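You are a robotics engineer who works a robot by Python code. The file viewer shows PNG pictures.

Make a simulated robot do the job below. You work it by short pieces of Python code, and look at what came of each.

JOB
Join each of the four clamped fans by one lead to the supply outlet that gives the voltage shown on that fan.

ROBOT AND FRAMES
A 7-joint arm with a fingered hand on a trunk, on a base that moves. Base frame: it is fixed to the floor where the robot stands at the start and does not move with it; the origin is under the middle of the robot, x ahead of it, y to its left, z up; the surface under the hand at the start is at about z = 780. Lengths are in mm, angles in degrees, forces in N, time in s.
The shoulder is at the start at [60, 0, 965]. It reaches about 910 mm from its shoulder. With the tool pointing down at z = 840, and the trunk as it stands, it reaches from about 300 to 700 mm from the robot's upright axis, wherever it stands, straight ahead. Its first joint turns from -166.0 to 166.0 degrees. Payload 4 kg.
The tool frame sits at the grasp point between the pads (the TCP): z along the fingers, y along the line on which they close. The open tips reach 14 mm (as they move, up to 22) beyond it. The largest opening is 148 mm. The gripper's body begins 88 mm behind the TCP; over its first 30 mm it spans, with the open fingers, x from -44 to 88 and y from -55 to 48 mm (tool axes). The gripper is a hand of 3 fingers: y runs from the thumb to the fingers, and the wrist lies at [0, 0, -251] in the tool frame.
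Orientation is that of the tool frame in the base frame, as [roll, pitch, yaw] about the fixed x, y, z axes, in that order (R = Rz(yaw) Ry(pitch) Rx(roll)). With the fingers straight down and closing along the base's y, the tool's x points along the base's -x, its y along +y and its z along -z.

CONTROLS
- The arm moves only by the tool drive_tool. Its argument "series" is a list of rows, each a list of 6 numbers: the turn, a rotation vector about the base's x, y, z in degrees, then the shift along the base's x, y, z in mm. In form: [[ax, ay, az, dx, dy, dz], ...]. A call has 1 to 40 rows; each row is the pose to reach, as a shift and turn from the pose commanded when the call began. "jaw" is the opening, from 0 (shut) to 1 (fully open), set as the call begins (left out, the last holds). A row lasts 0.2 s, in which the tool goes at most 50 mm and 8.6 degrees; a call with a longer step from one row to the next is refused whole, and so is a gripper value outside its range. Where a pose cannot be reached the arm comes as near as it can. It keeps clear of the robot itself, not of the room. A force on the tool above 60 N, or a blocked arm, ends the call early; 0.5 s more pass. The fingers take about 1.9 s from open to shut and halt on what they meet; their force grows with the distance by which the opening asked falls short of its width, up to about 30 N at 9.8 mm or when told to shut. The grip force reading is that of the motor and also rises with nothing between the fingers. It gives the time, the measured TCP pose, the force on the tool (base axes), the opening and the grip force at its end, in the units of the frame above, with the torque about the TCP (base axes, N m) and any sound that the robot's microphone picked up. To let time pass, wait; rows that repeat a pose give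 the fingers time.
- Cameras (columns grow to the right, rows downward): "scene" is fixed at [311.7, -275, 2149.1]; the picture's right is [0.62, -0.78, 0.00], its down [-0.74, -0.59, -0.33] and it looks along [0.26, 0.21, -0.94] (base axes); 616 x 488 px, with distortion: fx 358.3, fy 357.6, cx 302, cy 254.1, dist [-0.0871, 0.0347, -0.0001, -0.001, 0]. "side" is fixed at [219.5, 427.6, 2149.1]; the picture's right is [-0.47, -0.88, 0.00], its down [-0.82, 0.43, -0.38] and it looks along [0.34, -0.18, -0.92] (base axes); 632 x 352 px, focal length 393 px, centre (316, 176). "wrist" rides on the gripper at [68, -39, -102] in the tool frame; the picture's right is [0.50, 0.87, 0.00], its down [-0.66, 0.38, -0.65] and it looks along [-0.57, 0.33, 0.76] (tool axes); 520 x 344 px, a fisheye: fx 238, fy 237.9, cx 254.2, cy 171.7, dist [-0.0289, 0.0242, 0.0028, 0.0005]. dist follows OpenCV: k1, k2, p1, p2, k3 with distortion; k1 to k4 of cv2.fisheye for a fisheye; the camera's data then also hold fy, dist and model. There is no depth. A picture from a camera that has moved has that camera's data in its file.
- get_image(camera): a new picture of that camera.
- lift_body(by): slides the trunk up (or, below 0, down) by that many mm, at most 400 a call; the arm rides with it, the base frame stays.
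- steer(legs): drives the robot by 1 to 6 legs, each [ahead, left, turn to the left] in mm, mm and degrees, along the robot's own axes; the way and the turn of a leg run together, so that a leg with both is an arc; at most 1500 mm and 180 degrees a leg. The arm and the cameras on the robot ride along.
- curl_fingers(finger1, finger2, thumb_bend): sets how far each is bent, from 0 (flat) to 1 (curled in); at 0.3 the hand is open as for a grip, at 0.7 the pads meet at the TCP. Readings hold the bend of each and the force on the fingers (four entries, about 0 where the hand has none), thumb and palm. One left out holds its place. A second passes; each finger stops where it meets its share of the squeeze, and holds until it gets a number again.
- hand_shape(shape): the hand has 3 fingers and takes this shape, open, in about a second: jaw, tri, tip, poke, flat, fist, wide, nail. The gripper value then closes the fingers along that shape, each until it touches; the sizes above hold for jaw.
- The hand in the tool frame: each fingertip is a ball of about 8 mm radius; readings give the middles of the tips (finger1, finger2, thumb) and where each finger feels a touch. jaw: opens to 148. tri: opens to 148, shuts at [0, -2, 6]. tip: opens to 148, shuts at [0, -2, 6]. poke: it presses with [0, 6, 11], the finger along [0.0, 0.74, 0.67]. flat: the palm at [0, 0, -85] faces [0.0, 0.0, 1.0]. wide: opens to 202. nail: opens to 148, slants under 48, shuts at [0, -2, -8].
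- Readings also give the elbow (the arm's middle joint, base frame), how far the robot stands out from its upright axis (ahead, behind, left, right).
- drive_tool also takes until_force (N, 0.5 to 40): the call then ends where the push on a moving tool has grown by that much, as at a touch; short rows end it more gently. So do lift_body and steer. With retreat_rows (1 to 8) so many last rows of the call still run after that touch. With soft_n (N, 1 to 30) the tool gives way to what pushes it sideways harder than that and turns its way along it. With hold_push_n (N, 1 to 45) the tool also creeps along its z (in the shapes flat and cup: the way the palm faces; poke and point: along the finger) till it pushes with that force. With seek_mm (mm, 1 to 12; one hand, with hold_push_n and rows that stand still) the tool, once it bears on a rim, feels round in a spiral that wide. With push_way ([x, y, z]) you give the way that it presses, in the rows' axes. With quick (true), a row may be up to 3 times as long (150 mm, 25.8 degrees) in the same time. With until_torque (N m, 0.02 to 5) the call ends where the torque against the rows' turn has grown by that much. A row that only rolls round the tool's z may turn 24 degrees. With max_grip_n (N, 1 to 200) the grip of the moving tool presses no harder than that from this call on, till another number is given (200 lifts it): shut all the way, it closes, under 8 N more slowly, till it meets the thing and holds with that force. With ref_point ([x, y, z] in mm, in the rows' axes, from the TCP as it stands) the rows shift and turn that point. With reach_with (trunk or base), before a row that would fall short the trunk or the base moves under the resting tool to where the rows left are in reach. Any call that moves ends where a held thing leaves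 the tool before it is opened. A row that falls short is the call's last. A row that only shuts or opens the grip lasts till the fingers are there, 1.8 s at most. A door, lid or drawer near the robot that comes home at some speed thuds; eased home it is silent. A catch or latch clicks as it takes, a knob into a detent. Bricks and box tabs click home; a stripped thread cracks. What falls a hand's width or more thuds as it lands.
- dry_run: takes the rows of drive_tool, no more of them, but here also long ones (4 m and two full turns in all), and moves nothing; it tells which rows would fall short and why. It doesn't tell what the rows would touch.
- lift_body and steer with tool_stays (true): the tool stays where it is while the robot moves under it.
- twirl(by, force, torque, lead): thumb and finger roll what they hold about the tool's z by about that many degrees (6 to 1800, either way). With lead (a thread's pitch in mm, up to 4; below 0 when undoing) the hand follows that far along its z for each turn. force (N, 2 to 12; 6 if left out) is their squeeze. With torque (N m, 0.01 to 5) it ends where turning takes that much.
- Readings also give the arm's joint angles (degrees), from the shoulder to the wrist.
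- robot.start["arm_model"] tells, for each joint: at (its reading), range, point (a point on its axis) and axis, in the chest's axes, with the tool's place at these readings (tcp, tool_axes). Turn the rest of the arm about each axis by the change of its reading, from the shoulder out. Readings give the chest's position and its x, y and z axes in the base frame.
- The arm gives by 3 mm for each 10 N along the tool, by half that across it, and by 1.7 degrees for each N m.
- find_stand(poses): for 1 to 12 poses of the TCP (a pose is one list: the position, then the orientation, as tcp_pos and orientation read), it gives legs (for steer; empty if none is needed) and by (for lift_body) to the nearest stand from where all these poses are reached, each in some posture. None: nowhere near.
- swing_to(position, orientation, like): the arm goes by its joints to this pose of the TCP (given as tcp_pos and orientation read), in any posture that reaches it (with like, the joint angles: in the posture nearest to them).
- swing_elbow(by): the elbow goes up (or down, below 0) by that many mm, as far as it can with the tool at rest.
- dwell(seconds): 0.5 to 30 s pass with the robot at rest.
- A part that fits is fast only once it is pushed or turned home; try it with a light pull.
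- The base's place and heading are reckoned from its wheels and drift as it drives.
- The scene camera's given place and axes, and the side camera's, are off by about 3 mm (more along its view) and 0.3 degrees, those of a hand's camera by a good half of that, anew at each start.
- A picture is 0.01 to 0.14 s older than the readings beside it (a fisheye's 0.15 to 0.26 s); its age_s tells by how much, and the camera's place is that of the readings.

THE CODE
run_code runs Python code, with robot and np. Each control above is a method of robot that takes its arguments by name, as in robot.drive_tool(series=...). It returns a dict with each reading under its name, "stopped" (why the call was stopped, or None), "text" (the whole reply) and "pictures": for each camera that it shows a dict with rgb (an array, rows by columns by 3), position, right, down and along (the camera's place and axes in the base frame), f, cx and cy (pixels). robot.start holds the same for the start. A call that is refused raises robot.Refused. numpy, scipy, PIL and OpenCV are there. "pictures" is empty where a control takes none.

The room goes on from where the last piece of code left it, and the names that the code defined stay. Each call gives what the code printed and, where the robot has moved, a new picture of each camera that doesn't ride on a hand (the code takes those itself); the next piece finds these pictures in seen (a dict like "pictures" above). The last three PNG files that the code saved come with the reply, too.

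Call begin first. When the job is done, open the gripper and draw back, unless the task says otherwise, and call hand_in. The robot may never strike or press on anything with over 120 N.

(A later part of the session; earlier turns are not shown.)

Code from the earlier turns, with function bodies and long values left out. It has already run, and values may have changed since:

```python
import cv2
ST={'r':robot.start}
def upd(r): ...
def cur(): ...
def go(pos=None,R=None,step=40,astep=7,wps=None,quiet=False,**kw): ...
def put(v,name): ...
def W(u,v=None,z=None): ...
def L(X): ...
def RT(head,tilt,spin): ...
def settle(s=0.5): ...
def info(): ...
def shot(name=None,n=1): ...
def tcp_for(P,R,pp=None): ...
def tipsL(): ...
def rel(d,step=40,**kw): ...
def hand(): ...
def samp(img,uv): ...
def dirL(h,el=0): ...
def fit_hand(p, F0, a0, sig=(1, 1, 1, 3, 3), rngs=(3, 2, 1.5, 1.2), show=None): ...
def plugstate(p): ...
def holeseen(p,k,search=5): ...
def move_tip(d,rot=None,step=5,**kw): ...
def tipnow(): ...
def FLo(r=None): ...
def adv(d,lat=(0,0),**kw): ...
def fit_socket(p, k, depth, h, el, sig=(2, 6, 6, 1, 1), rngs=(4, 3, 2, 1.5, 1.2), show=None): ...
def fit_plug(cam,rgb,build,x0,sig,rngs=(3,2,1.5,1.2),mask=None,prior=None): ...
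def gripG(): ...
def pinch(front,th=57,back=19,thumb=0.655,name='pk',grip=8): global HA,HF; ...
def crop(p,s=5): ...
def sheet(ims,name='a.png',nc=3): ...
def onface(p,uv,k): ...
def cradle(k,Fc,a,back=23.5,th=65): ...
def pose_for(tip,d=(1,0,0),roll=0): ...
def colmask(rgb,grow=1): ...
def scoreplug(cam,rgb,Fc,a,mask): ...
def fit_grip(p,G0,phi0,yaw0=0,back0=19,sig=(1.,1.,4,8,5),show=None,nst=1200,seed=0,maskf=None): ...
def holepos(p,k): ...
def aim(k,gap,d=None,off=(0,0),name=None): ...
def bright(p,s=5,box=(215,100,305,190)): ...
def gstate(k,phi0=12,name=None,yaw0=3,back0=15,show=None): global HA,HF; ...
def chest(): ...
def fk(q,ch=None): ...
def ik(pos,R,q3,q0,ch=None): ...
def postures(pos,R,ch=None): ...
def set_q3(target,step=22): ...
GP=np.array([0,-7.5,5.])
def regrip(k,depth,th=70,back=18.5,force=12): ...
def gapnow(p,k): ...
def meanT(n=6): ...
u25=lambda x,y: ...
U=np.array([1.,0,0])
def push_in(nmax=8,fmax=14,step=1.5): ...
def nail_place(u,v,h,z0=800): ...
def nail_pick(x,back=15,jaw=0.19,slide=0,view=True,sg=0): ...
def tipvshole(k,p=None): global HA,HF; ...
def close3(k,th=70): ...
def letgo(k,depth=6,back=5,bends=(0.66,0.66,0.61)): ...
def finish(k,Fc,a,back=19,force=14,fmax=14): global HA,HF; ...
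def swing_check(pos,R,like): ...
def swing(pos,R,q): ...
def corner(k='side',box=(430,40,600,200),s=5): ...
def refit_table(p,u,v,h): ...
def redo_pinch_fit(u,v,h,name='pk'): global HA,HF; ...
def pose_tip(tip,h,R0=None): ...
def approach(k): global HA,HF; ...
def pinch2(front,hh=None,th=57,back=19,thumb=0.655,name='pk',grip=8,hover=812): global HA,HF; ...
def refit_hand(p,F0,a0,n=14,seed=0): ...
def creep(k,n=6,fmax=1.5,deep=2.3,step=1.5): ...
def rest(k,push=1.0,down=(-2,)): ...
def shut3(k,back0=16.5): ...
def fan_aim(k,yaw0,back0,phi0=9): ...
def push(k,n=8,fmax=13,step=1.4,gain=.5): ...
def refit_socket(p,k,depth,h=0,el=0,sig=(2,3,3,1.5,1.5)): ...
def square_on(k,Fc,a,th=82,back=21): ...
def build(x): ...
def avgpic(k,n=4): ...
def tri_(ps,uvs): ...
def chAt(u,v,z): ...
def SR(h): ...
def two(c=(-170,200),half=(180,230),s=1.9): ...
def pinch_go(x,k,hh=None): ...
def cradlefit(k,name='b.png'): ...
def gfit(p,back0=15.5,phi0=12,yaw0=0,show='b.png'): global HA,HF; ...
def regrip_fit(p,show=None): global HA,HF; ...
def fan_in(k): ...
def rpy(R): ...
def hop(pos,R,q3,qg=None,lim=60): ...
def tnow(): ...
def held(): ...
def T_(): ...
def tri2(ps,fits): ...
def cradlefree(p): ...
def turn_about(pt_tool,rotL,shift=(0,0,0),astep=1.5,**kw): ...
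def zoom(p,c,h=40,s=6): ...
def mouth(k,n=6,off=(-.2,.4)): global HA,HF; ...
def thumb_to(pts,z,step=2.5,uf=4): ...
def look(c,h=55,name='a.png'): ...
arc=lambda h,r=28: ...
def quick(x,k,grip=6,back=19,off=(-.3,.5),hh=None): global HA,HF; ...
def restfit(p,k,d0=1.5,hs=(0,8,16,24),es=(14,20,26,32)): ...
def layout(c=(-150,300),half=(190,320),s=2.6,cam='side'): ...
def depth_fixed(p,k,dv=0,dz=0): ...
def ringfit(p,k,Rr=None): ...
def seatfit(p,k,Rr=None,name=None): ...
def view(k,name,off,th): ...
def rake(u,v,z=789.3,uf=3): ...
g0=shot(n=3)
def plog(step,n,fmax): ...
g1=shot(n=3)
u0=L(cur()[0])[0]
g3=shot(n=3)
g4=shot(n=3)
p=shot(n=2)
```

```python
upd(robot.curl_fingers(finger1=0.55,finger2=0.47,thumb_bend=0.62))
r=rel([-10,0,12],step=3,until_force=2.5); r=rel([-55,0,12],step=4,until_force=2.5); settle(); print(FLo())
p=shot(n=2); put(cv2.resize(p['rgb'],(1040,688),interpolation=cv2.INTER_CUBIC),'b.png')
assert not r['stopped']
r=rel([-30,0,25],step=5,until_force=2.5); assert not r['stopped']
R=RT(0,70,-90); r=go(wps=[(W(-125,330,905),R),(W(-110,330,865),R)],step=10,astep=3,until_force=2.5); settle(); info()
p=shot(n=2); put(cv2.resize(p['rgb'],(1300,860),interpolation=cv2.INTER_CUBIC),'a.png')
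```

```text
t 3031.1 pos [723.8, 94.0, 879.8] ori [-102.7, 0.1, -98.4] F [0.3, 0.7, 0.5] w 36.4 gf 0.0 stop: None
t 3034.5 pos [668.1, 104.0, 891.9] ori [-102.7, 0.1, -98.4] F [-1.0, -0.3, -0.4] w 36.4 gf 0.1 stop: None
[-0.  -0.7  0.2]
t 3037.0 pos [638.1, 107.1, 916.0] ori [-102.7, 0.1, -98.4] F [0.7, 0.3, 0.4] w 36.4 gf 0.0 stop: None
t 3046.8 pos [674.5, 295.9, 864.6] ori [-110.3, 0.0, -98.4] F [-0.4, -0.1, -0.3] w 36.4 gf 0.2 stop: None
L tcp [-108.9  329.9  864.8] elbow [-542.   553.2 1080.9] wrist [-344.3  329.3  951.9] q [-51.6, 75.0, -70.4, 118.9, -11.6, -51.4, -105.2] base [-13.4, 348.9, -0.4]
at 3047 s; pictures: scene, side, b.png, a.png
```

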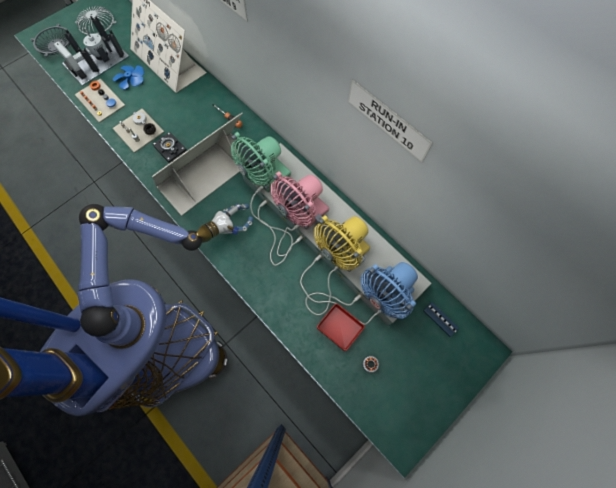

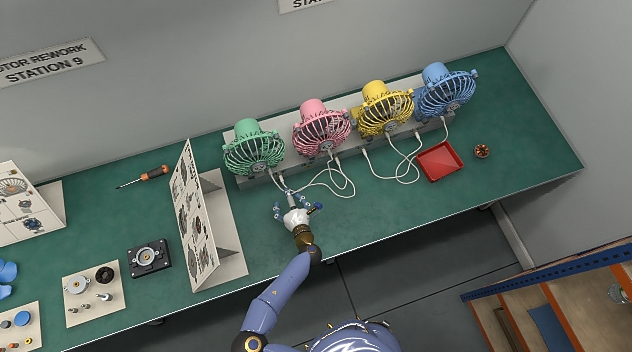

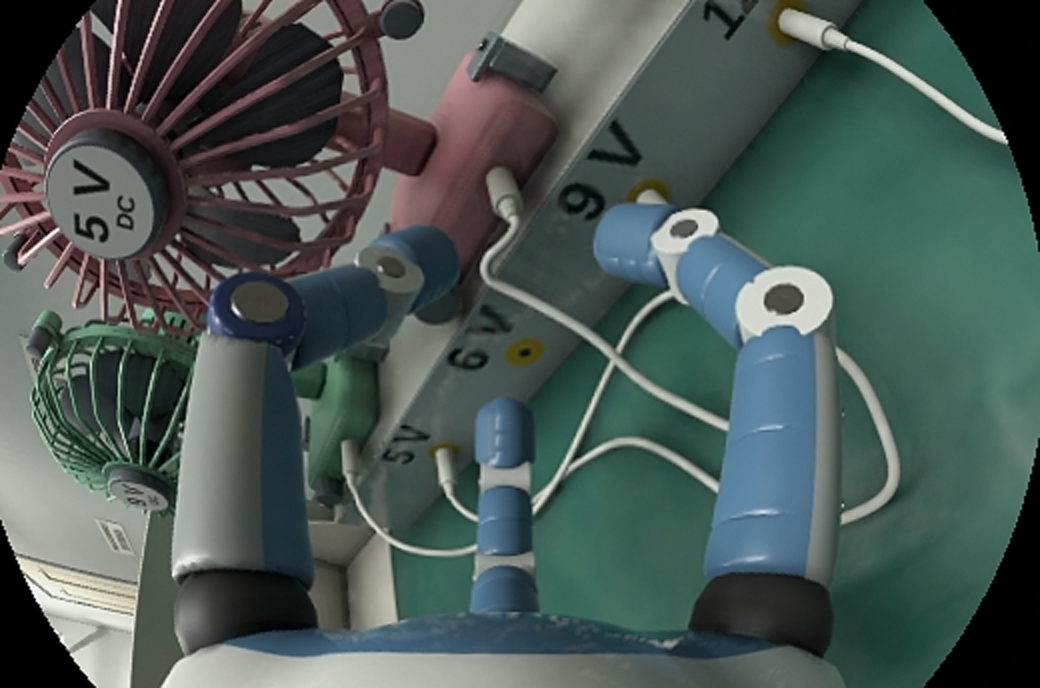

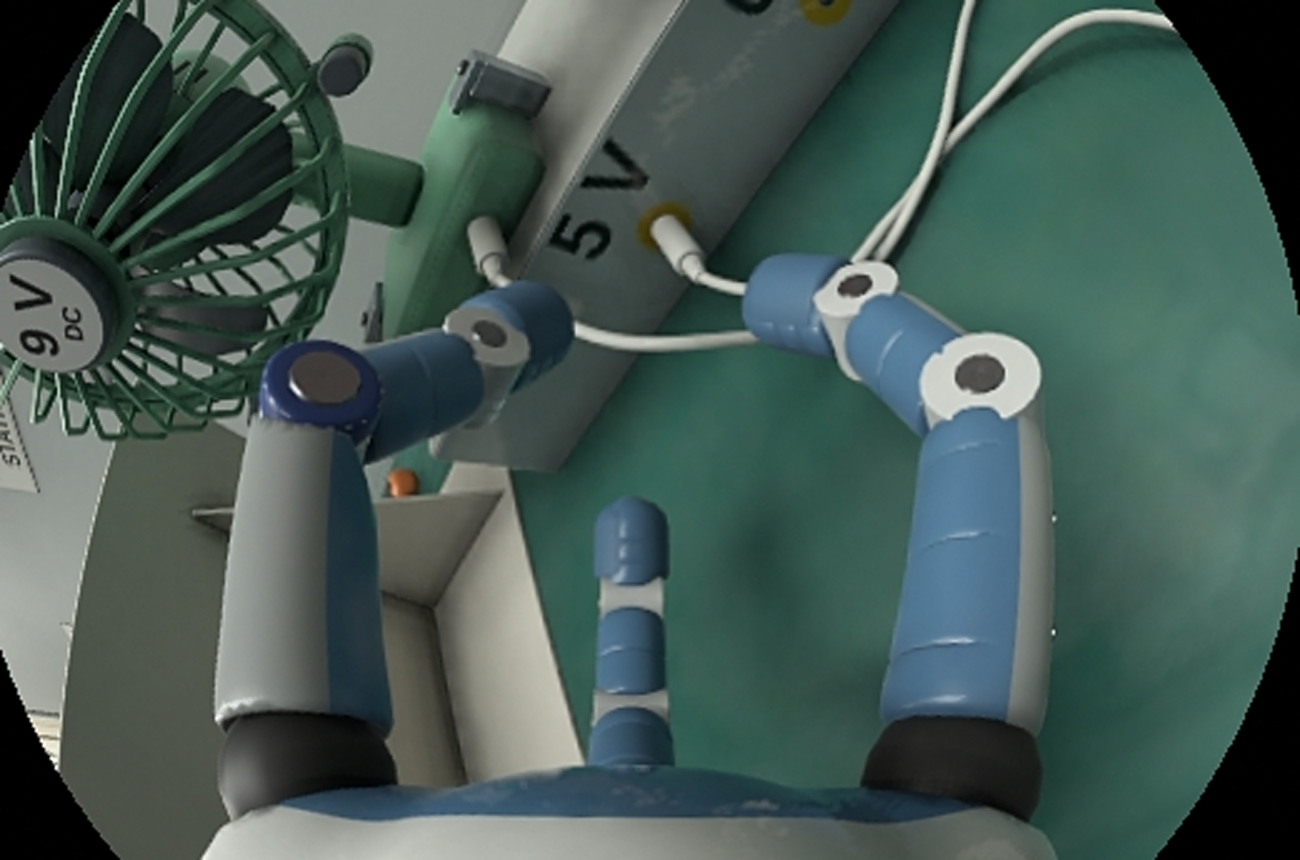

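```python
upd(robot.curl_fingers(finger1=0.61,finger2=0.52,thumb_bend=0.675)); settle()
k='o5'; p=shot(n=3); Fc,a,x=refit_socket(p,k,8.3); print(Fc)
Fc=np.array([-1.5,Fc[1],Fc[2]]); R=RT(0,67,-90)
T=tcp_for(W(Fc-24*U+[0,0,16]),R,GP); print(L(T))
go(wps=[(W(L(T)+[-80,0,8]),R),(W(L(T)+[-18,0,2]),R)],step=4,astep=2,until_force=2.5); settle(); hand(); print(FLo(),tipsL().ravel())
p=shot(n=2); put(cv2.resize(p['rgb'],(1300,860),interpolation=cv2.INTER_CUBIC),'a.png')
```

```text
socket refit depth,head,elev,dv,dz [ 9.1  1.1  1.1 -0.2  0.1] 63 0.21
[ -0.4 331.5 808.4]
[-33.  331.5 819.4]
t 3054.3 pos [733.3, 288.4, 821.7] ori [-112.9, 0.0, -98.5] F [-0.1, -0.8, -0.2] w 18.8 gf 0.0 stop: None
tips [[22.4, 12.1, 6.7], [-36.5, 21.4, 6.0], [-0.1, -12.7, 6.2]] bend [0.61, 0.52, 0.67] ff [0.1, 0.1, 0.0, 0.0, 0.1, 0.0] gf 0.1 F [-0.6, -0.1, 0.1] touch None
[-0.3  0.2 -0.4] [-48.2 309.1 807.9 -52.5 368.  799.7 -39.  331.6 831. ]
at 3055 s; pictures: scene, side, a.png
```

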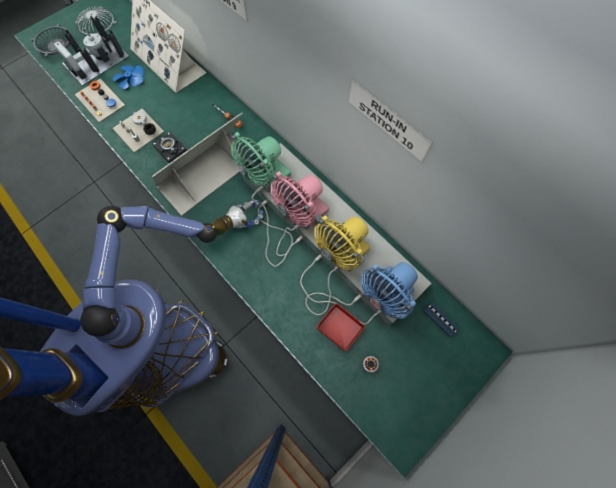

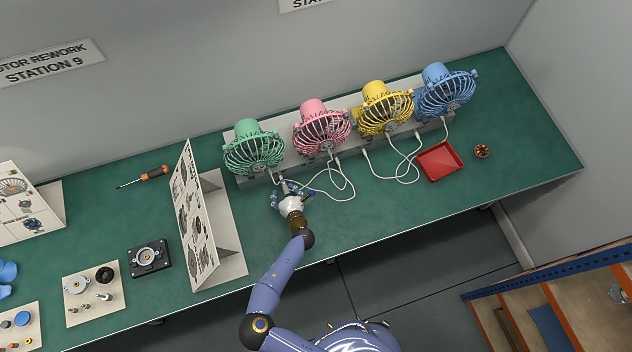

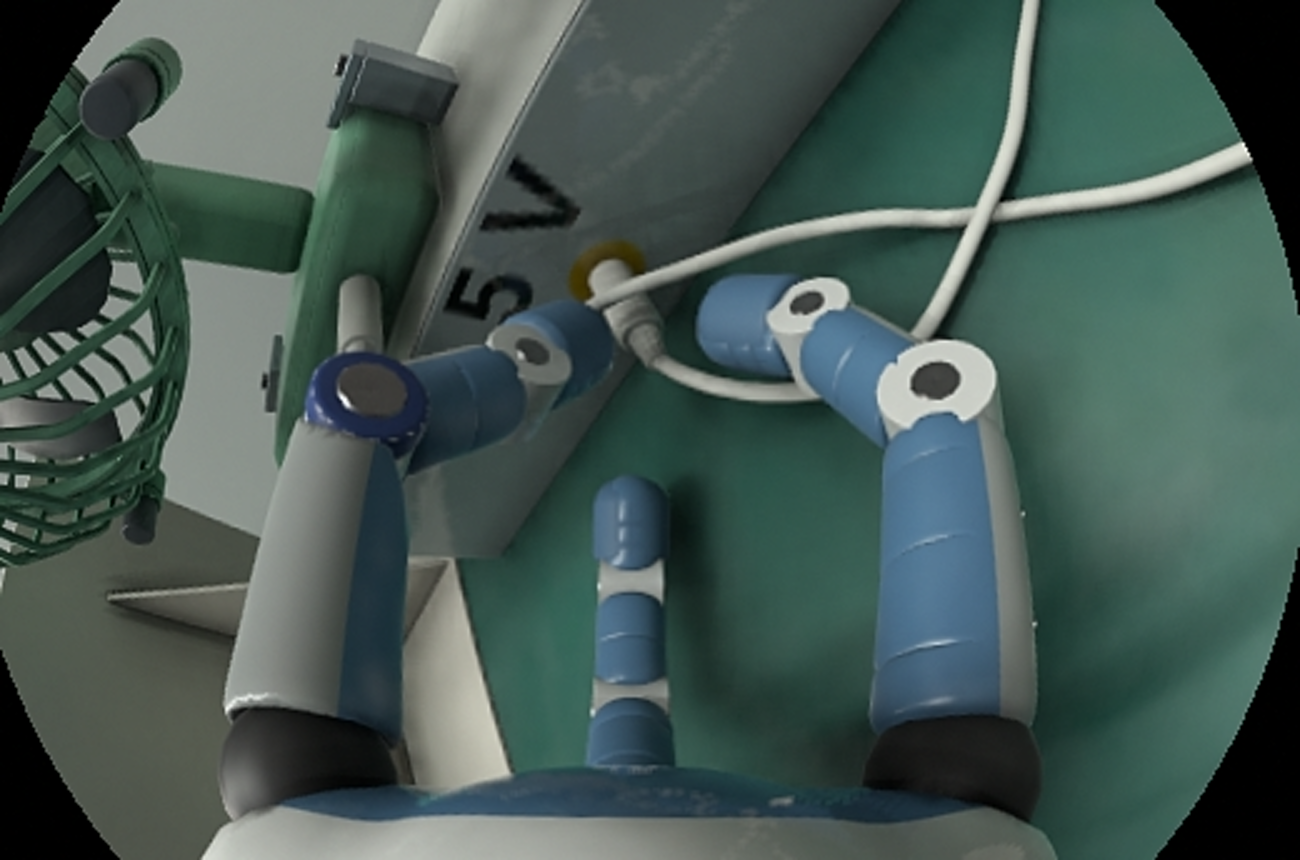

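```python
rel([-35,0,0],step=3,until_force=2.5); settle()
upd(robot.curl_fingers(finger1=0.61,finger2=0.55,thumb_bend=0.58)); settle(); hand(); print(tipsL().ravel())
p=shot(n=2); put(cv2.resize(p['rgb'],(1300,860),interpolation=cv2.INTER_CUBIC),'a.png'); put(layout(s=2),'b.png')
```

```text
t 3057.5 pos [698.2, 295.3, 822.2] ori [-112.9, 0.0, -98.4] F [-1.2, 0.5, 0.2] w 18.8 gf 0.0 stop: None
tips [[22.4, 12.1, 6.7], [-30.7, 17.9, 5.8], [-0.3, -31.7, 5.6]] bend [0.61, 0.55, 0.57] ff [0.0, 0.0, 0.0, 0.0, 0.0, 0.0] gf 0.0 F [-0.6, 0.0, -1.2] touch None
[-83.4 310.3 808.3 -86.6 363.4 803.4 -67.4 333.  849.1]
at 3060 s; pictures: scene, side, a.png, b.png
```

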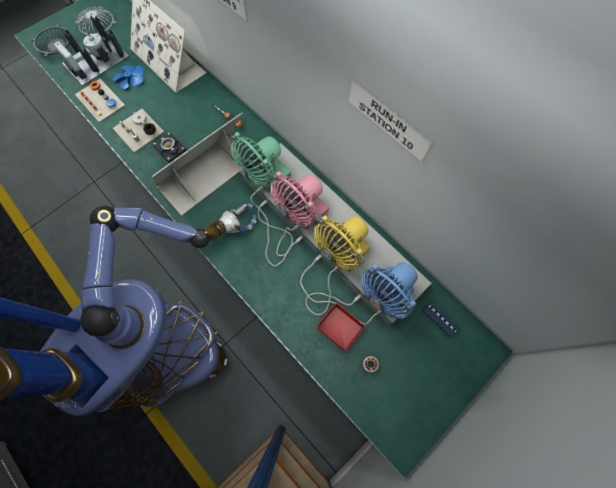

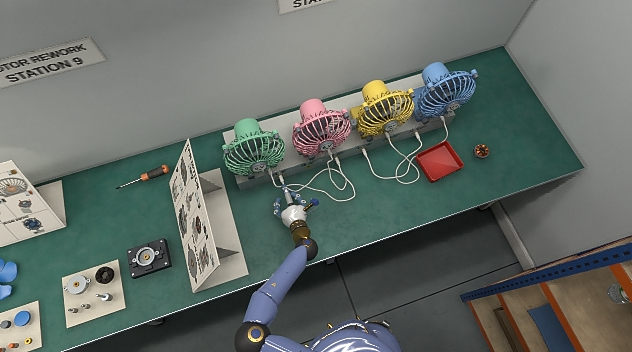

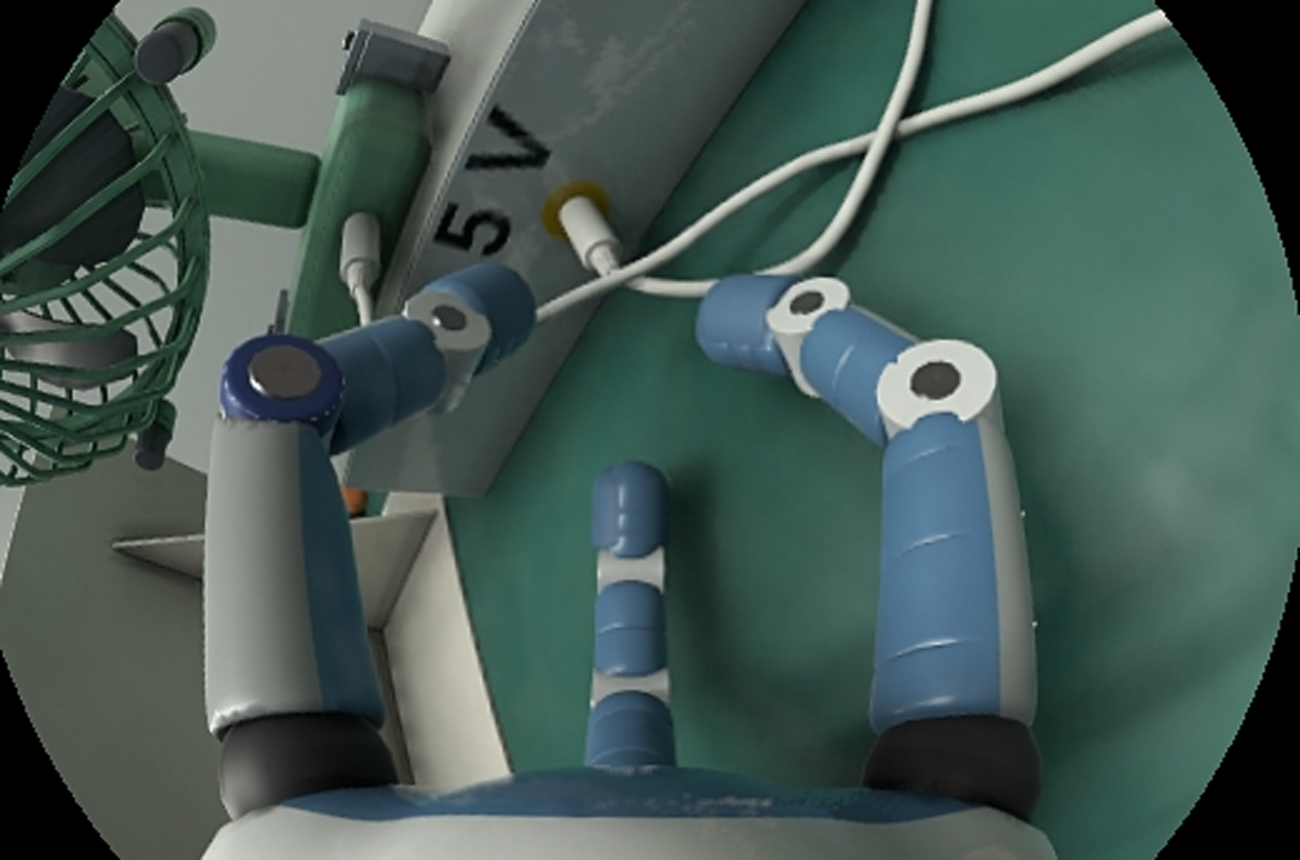

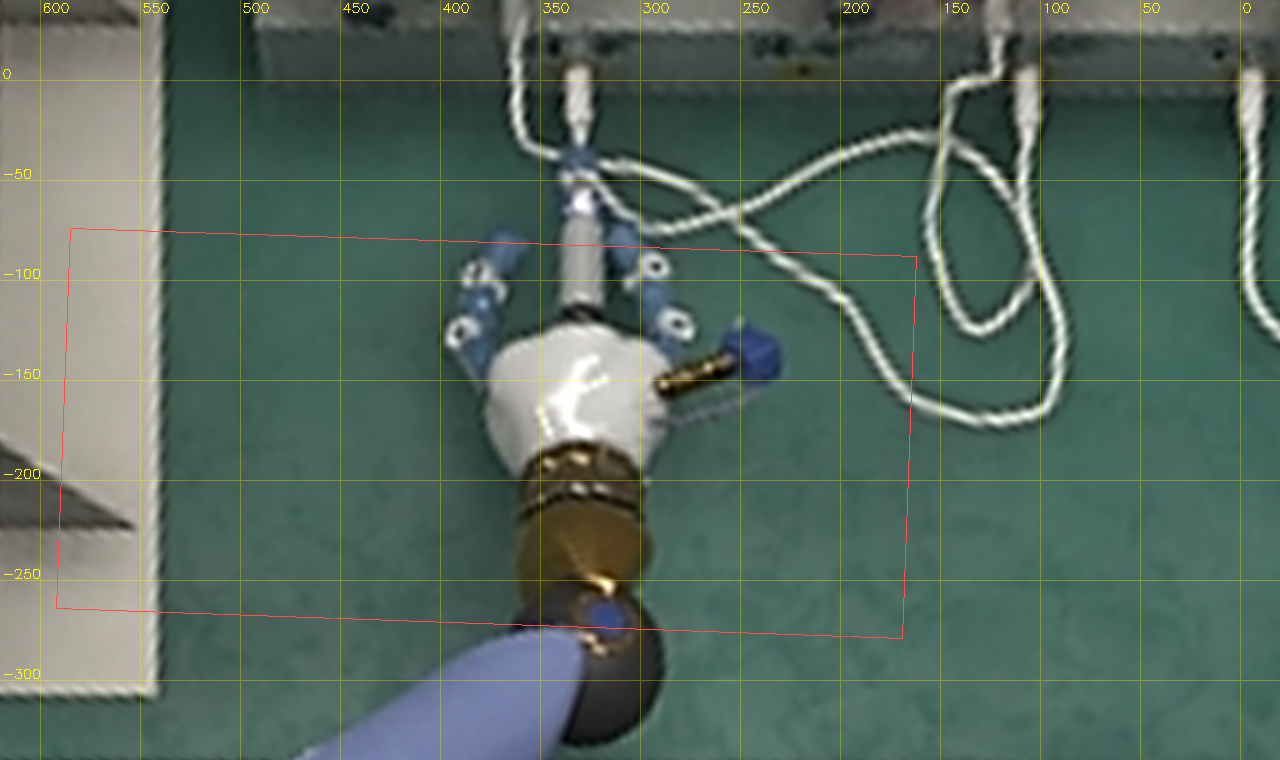

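```python
upd(robot.curl_fingers(finger1=0.62,finger2=0.62,thumb_bend=0.58)); settle()
FP2=np.array([0,9,6.]); R=RT(0,74,-90)
T=tcp_for(W(-45,331.6,807),R,FP2)
r=go(wps=[(tcp_for(W(-80,331.6,806),R,FP2),R),(T,R)],step=3,astep=2,until_force=2.5); settle(); print(FLo(),tipsL().ravel())
p=shot(n=2); put(cv2.resize(p['rgb'],(1300,860),interpolation=cv2.INTER_CUBIC),'a.png')
```

```text
t 3064.6 pos [733.7, 287.3, 817.3] ori [-105.8, -0.1, -98.5] F [-0.1, 0.2, -1.0] w 33.7 gf 0.1 stop: None
[-0.9 -0.4  0.1] [-46.8 309.3 803.9 -46.9 349.7 803.5 -35.3 330.6 846.1]
at 3065 s; pictures: scene, side, a.png
```

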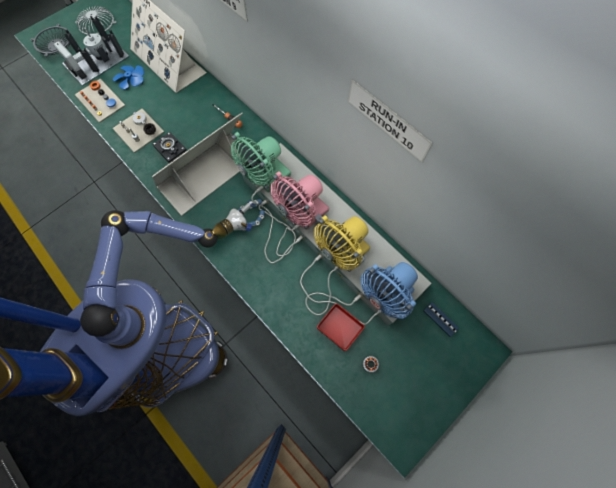

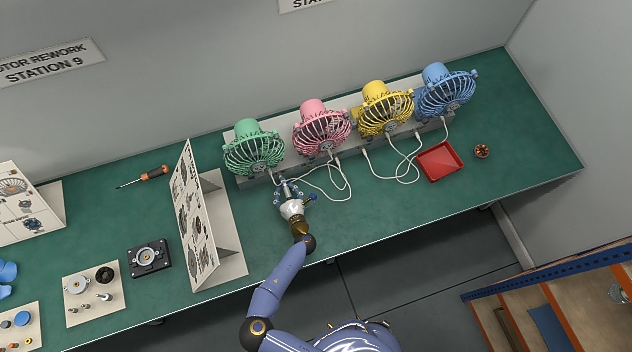

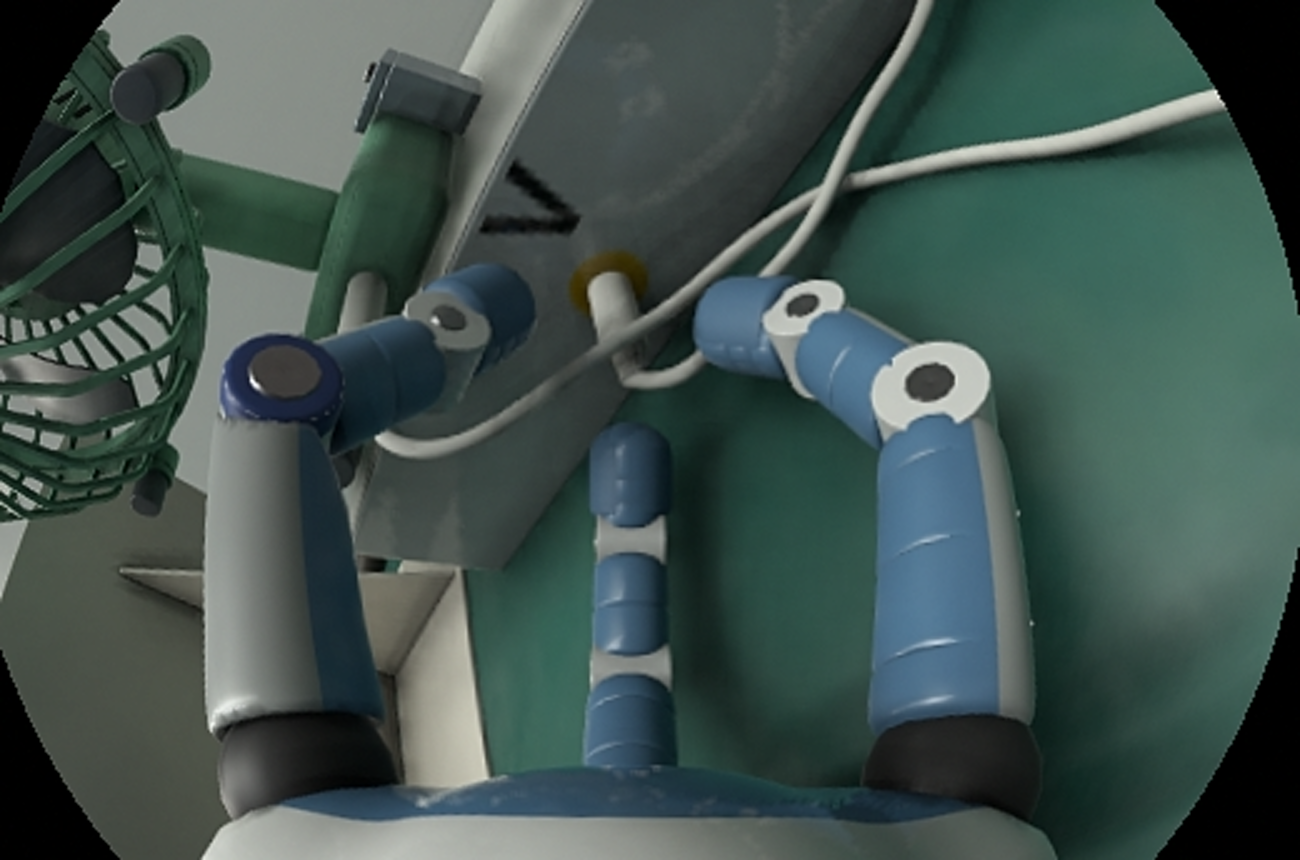

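```python
rel([-10,0,0],step=2.5,until_force=2.5,quiet=True); rel([0,1.5,14],step=2.5,until_force=2.5,quiet=True)
upd(robot.curl_fingers(finger1=0.625,finger2=0.625,thumb_bend=0.61)); settle()
r=go(tcp_for(W(-25,331.6,821),R,FP2),R,step=2.5,until_force=2.5); settle(); print(FLo(),tipsL().ravel())
a=shot(n=2)
if not r['stopped']:
    r=go(tcp_for(W(-24,331.6,809.5),R,FP2),R,step=2,until_force=2.5); settle(); print(FLo(),tipsL().ravel())
p=shot(n=2); put(np.hstack([bright(g,box=(180,70,330,220),s=5) for g in (a,p)]),'a.png'); hand()
```

```text
t 3072.5 pos [751.7, 284.4, 832.5] ori [-106.1, 0.2, -99.0] F [-0.5, -0.7, -0.3] w 26.8 gf 0.1 stop: None
[ 0.1  0.2 -0.3] [-28.8 309.8 819.1 -28.1 349.6 818.9 -18.7 330.  855.1]
t 3074.8 pos [755.9, 286.4, 819.3] ori [-106.5, -0.2, -98.6] F [-0.7, 0.9, 0.7] w 26.7 gf 0.1 stop: None
[0.1 0.  0.6] [-24.9 312.2 806.2 -24.4 352.  805.7 -14.7 332.7 842. ]
tips [[20.3, 12.2, 5.6], [-19.5, 12.4, 6.1], [-0.1, -25.1, 5.2]] bend [0.62, 0.62, 0.61] ff [0.0, 0.0, 0.0, 0.0, 0.0, 0.0] gf 0.1 F [-0.3, -0.9, 0.4] touch None
at 3075 s; pictures: scene, side, a.png
```

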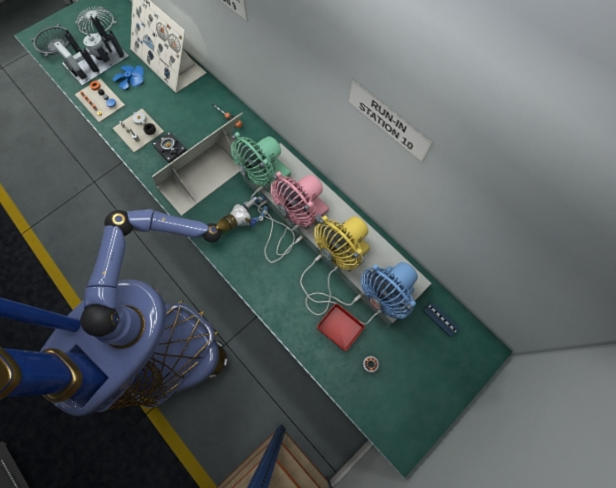

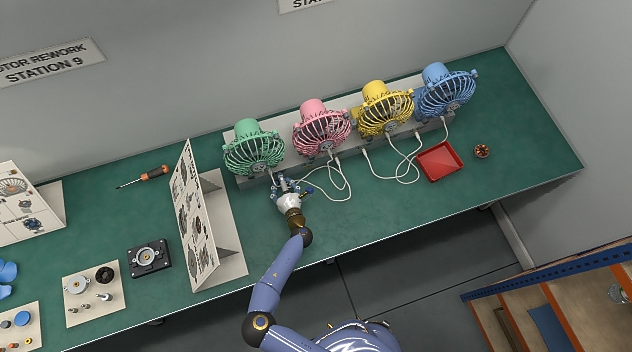

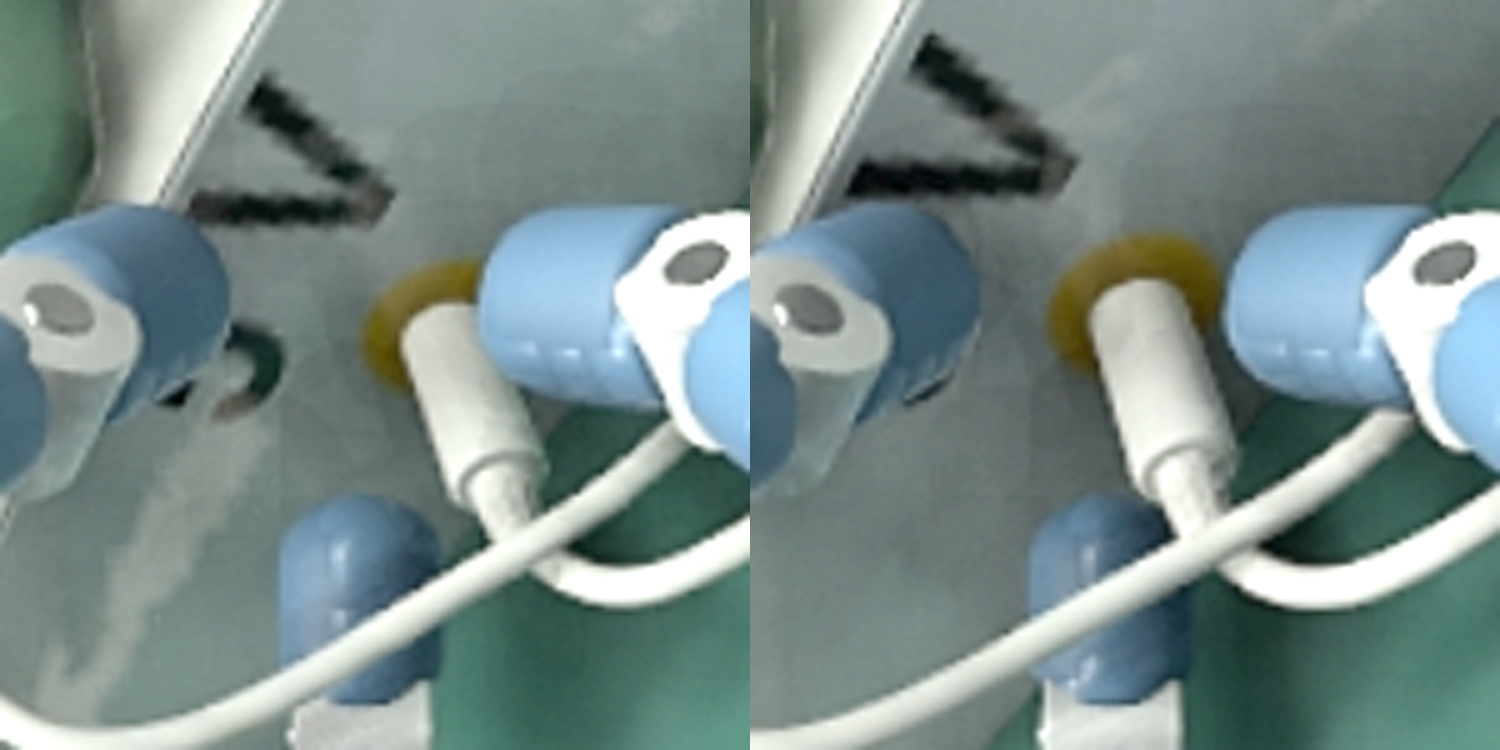

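```python
p=shot('o5b',n=4); im0=seatfit(p,'o5')
upd(robot.curl_fingers(finger1=0.655,finger2=0.655)); settle(); hand()
upd(robot.curl_fingers(finger1=0.70,finger2=0.70)); settle(); hand(); print(FLo(),tipsL().ravel())
g0=shot(n=3); put(np.hstack([cv2.resize(im0,(750,750)),bright(g0,box=(180,70,330,220),s=5)]),'a.png')
```

```text
o5 ring [-0.8  0.6 11.1] 44 0.16 plug [ 8.2 -3.  -0.2 -0.2  0. ] 57 0.23 all [np.float64(4.7), np.float64(8.2), np.float64(8.3)]
tips [[15.0, 8.8, 5.9], [-15.6, 8.9, 4.8], [-0.1, -25.1, 5.2]] bend [0.65, 0.65, 0.61] ff [0.0, 0.0, 0.0, 0.0, 0.1, 0.1] gf 0.0 F [-0.7, -0.4, -0.2] touch None
tips [[12.6, 6.3, 9.2], [-10.3, 5.2, 8.6], [-0.1, -25.1, 5.2]] bend [0.65, 0.67, 0.61] ff [4.7, 4.5, 0.0, 0.1, 0.0, 0.0] gf 4.3 F [-3.9, 1.0, 0.3] touch [[7.1, 6.5, 8.5], [-4.8, 5.9, 9.7], None]
[-3.4 -0.5  0.1] [-21.  319.4 811.2 -21.2 342.3 812.3 -15.9 332.2 842.4]
at 3078 s; pictures: scene, side, a.png
```

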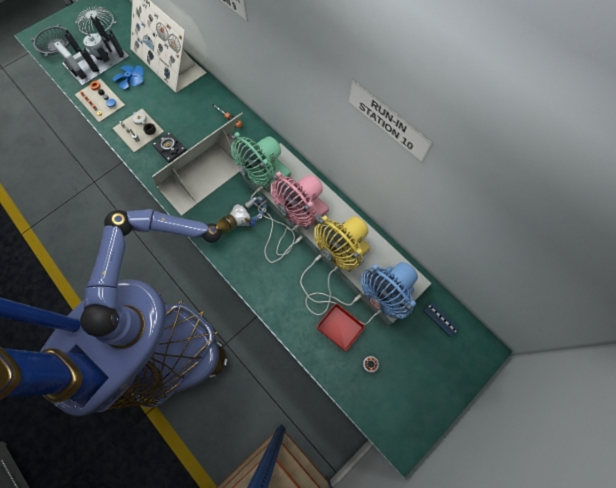

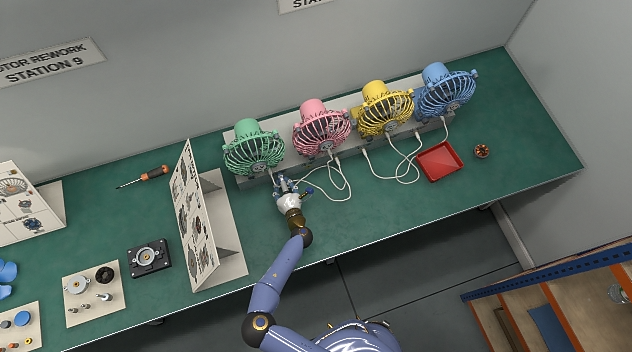

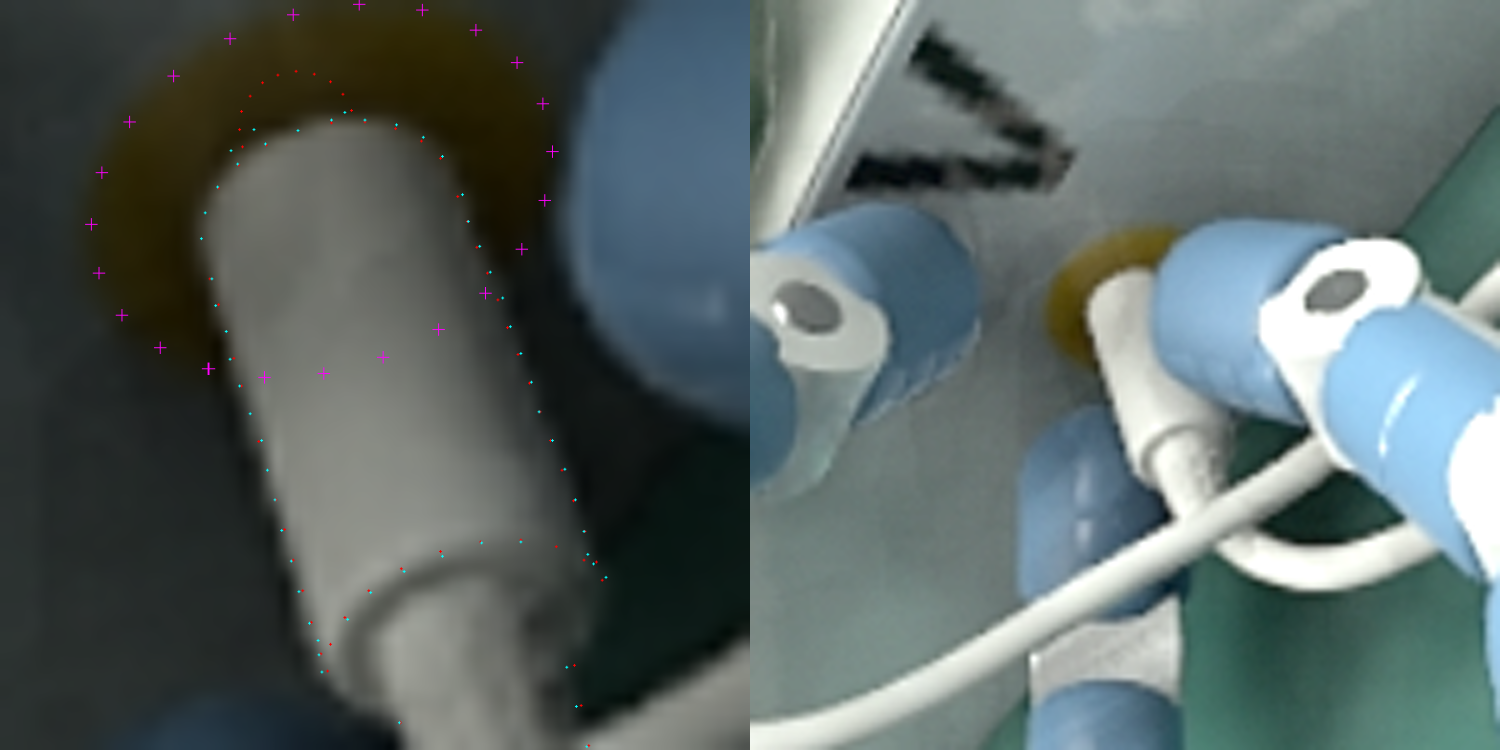

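```python
upd(robot.curl_fingers(finger1=0.80,finger2=0.80)); settle(); hand(); print(FLo(),tipsL().ravel())
g0=shot(n=3)
if min(ST['r']['finger forces'][:2])>6:
    plog(1.0,6,12.5)
g1=shot(n=3); put(np.hstack([bright(g,box=(180,70,330,220),s=5) for g in (g0,g1)]),'a.png'); hand()
```

```text
tips [[14.1, 5.8, 9.0], [-9.6, 4.2, 8.3], [-0.1, -25.1, 5.2]] bend [0.66, 0.68, 0.61] ff [5.4, 4.9, 0.0, 0.0, 0.0, 0.2] gf 5.0 F [-2.6, -0.4, 0.2] touch [[7.5, 5.3, 8.9], [-5.5, 4.5, 8.4], None]
[-2.8 -0.4 -0.5] [-20.7 317.7 811.3 -20.9 341.4 813.  -15.5 332.  842. ]
tips [[14.1, 5.8, 9.0], [-9.6, 4.2, 8.3], [-0.1, -25.1, 5.2]] bend [0.66, 0.68, 0.61] ff [5.4, 4.9, 0.0, 0.0, 0.0, 0.2] gf 5.0 F [-2.6, -0.4, 0.2] touch [[7.5, 5.3, 8.9], [-5.5, 4.5, 8.4], None]
at 3080 s; pictures: scene, side, a.png
```

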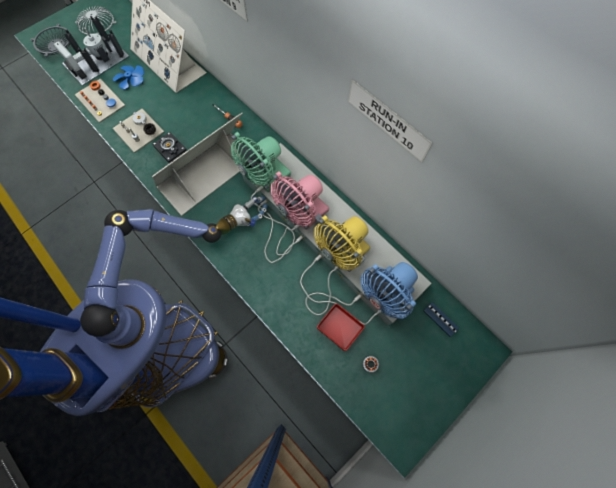

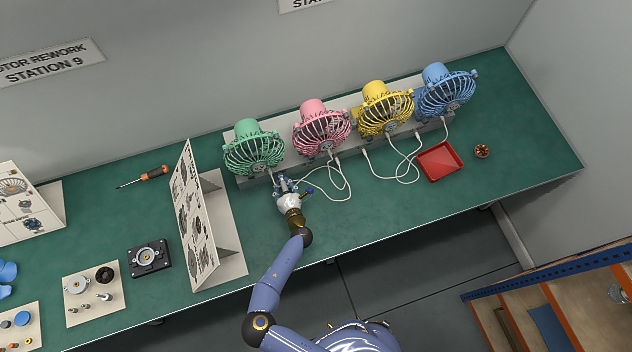

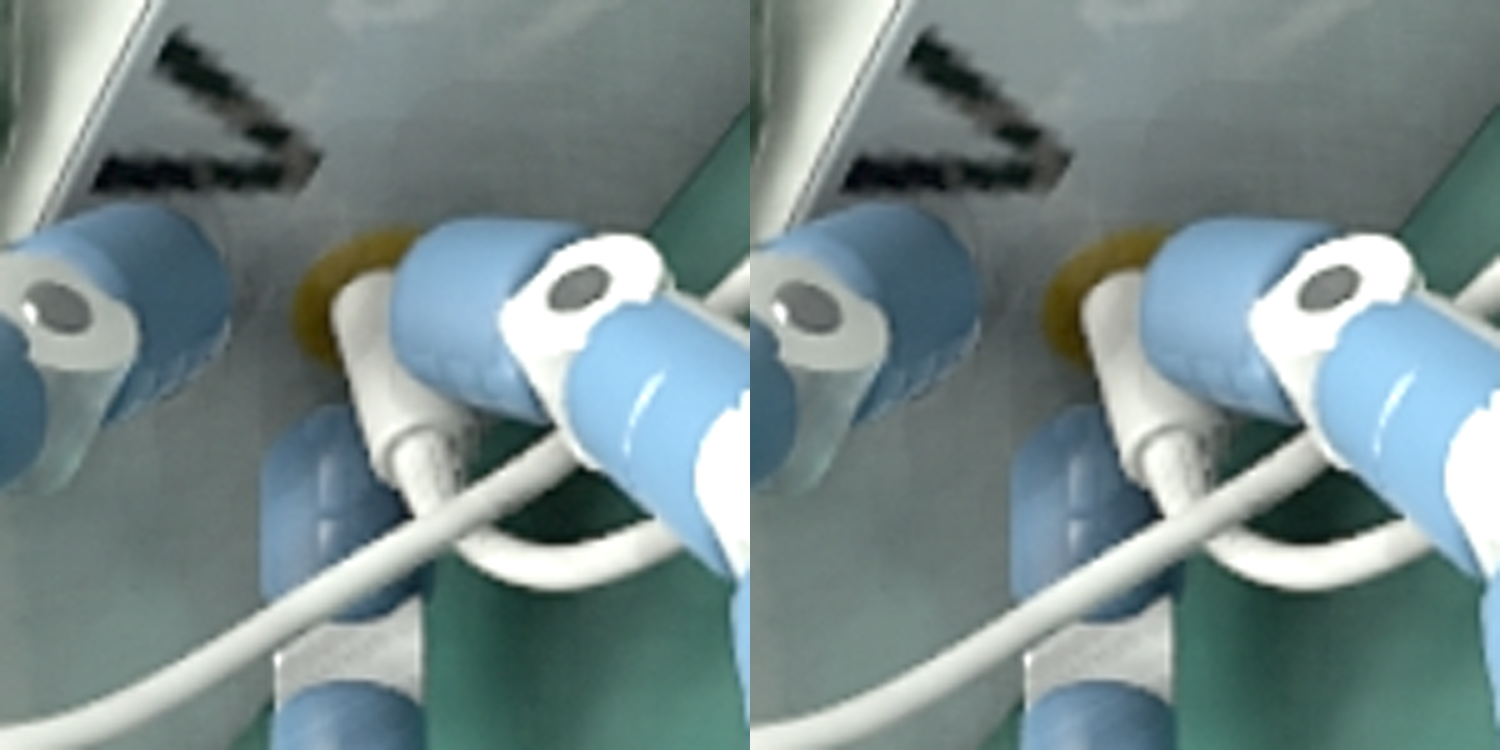

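```python
upd(robot.curl_fingers(finger1=0.63,finger2=0.63,thumb_bend=0.62)); settle(); hand()
Fc=np.array([-1.3,331.2,808.9]); R=RT(0,72,-90)
T=tcp_for(W(Fc-22.5*U),R,GP)
r=go(W(L(T)+[0,0,7]),R,step=2,astep=1,until_force=2.5); settle()
upd(robot.curl_fingers(finger1=0.66,finger2=0.66,thumb_bend=0.61)); settle(); hand()
r=go(T,R,step=1.5,astep=1,until_force=2.5); settle(); hand(); print(FLo(),tipsL().ravel(),L(cur()[0]),L(T))
p=shot(n=3); put(bright(p,box=(180,70,360,220),s=6),'a.png')
```

```text
tips [[17.9, 10.4, 6.3], [-18.5, 10.1, 6.1], [0.3, -23.9, 5.6]] bend [0.63, 0.63, 0.62] ff [0.0, 0.0, 0.0, 0.0, 0.1, 0.0] gf 0.0 F [0.6, 0.2, 0.2] touch None
t 3083.3 pos [751.5, 283.8, 808.0] ori [-107.4, 0.0, -98.4] F [0.5, 1.2, 0.5] w 22.3 gf 0.0 stop: None
tips [[15.7, 7.9, 5.5], [-13.1, 8.1, 6.5], [-0.8, -25.5, 5.4]] bend [0.65, 0.66, 0.61] ff [0.0, 0.0, 0.1, 0.1, 0.1, 0.1] gf 0.0 F [0.3, -0.2, -0.2] touch None
t 3086.3 pos [751.0, 286.6, 804.4] ori [-108.2, 0.0, -98.4] F [0.4, 0.1, 1.7] w 19.5 gf 0.1 stop: None
tips [[13.6, 7.2, 5.9], [-13.1, 8.1, 6.5], [-0.8, -25.5, 5.4]] bend [0.66, 0.66, 0.61] ff [0.1, 0.1, 0.1, 0.0, 0.0, 0.0] gf 0.0 F [0.0, -1.1, 1.3] touch None
[ 0.4 -0.7  0.9] [-28.3 318.5 795.6 -28.  345.2 794.6 -18.5 332.9 826.8] [-31.6 332.1 804.3] [-30.9 331.2 803.3]
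at 3087 s; pictures: scene, side, a.png
```

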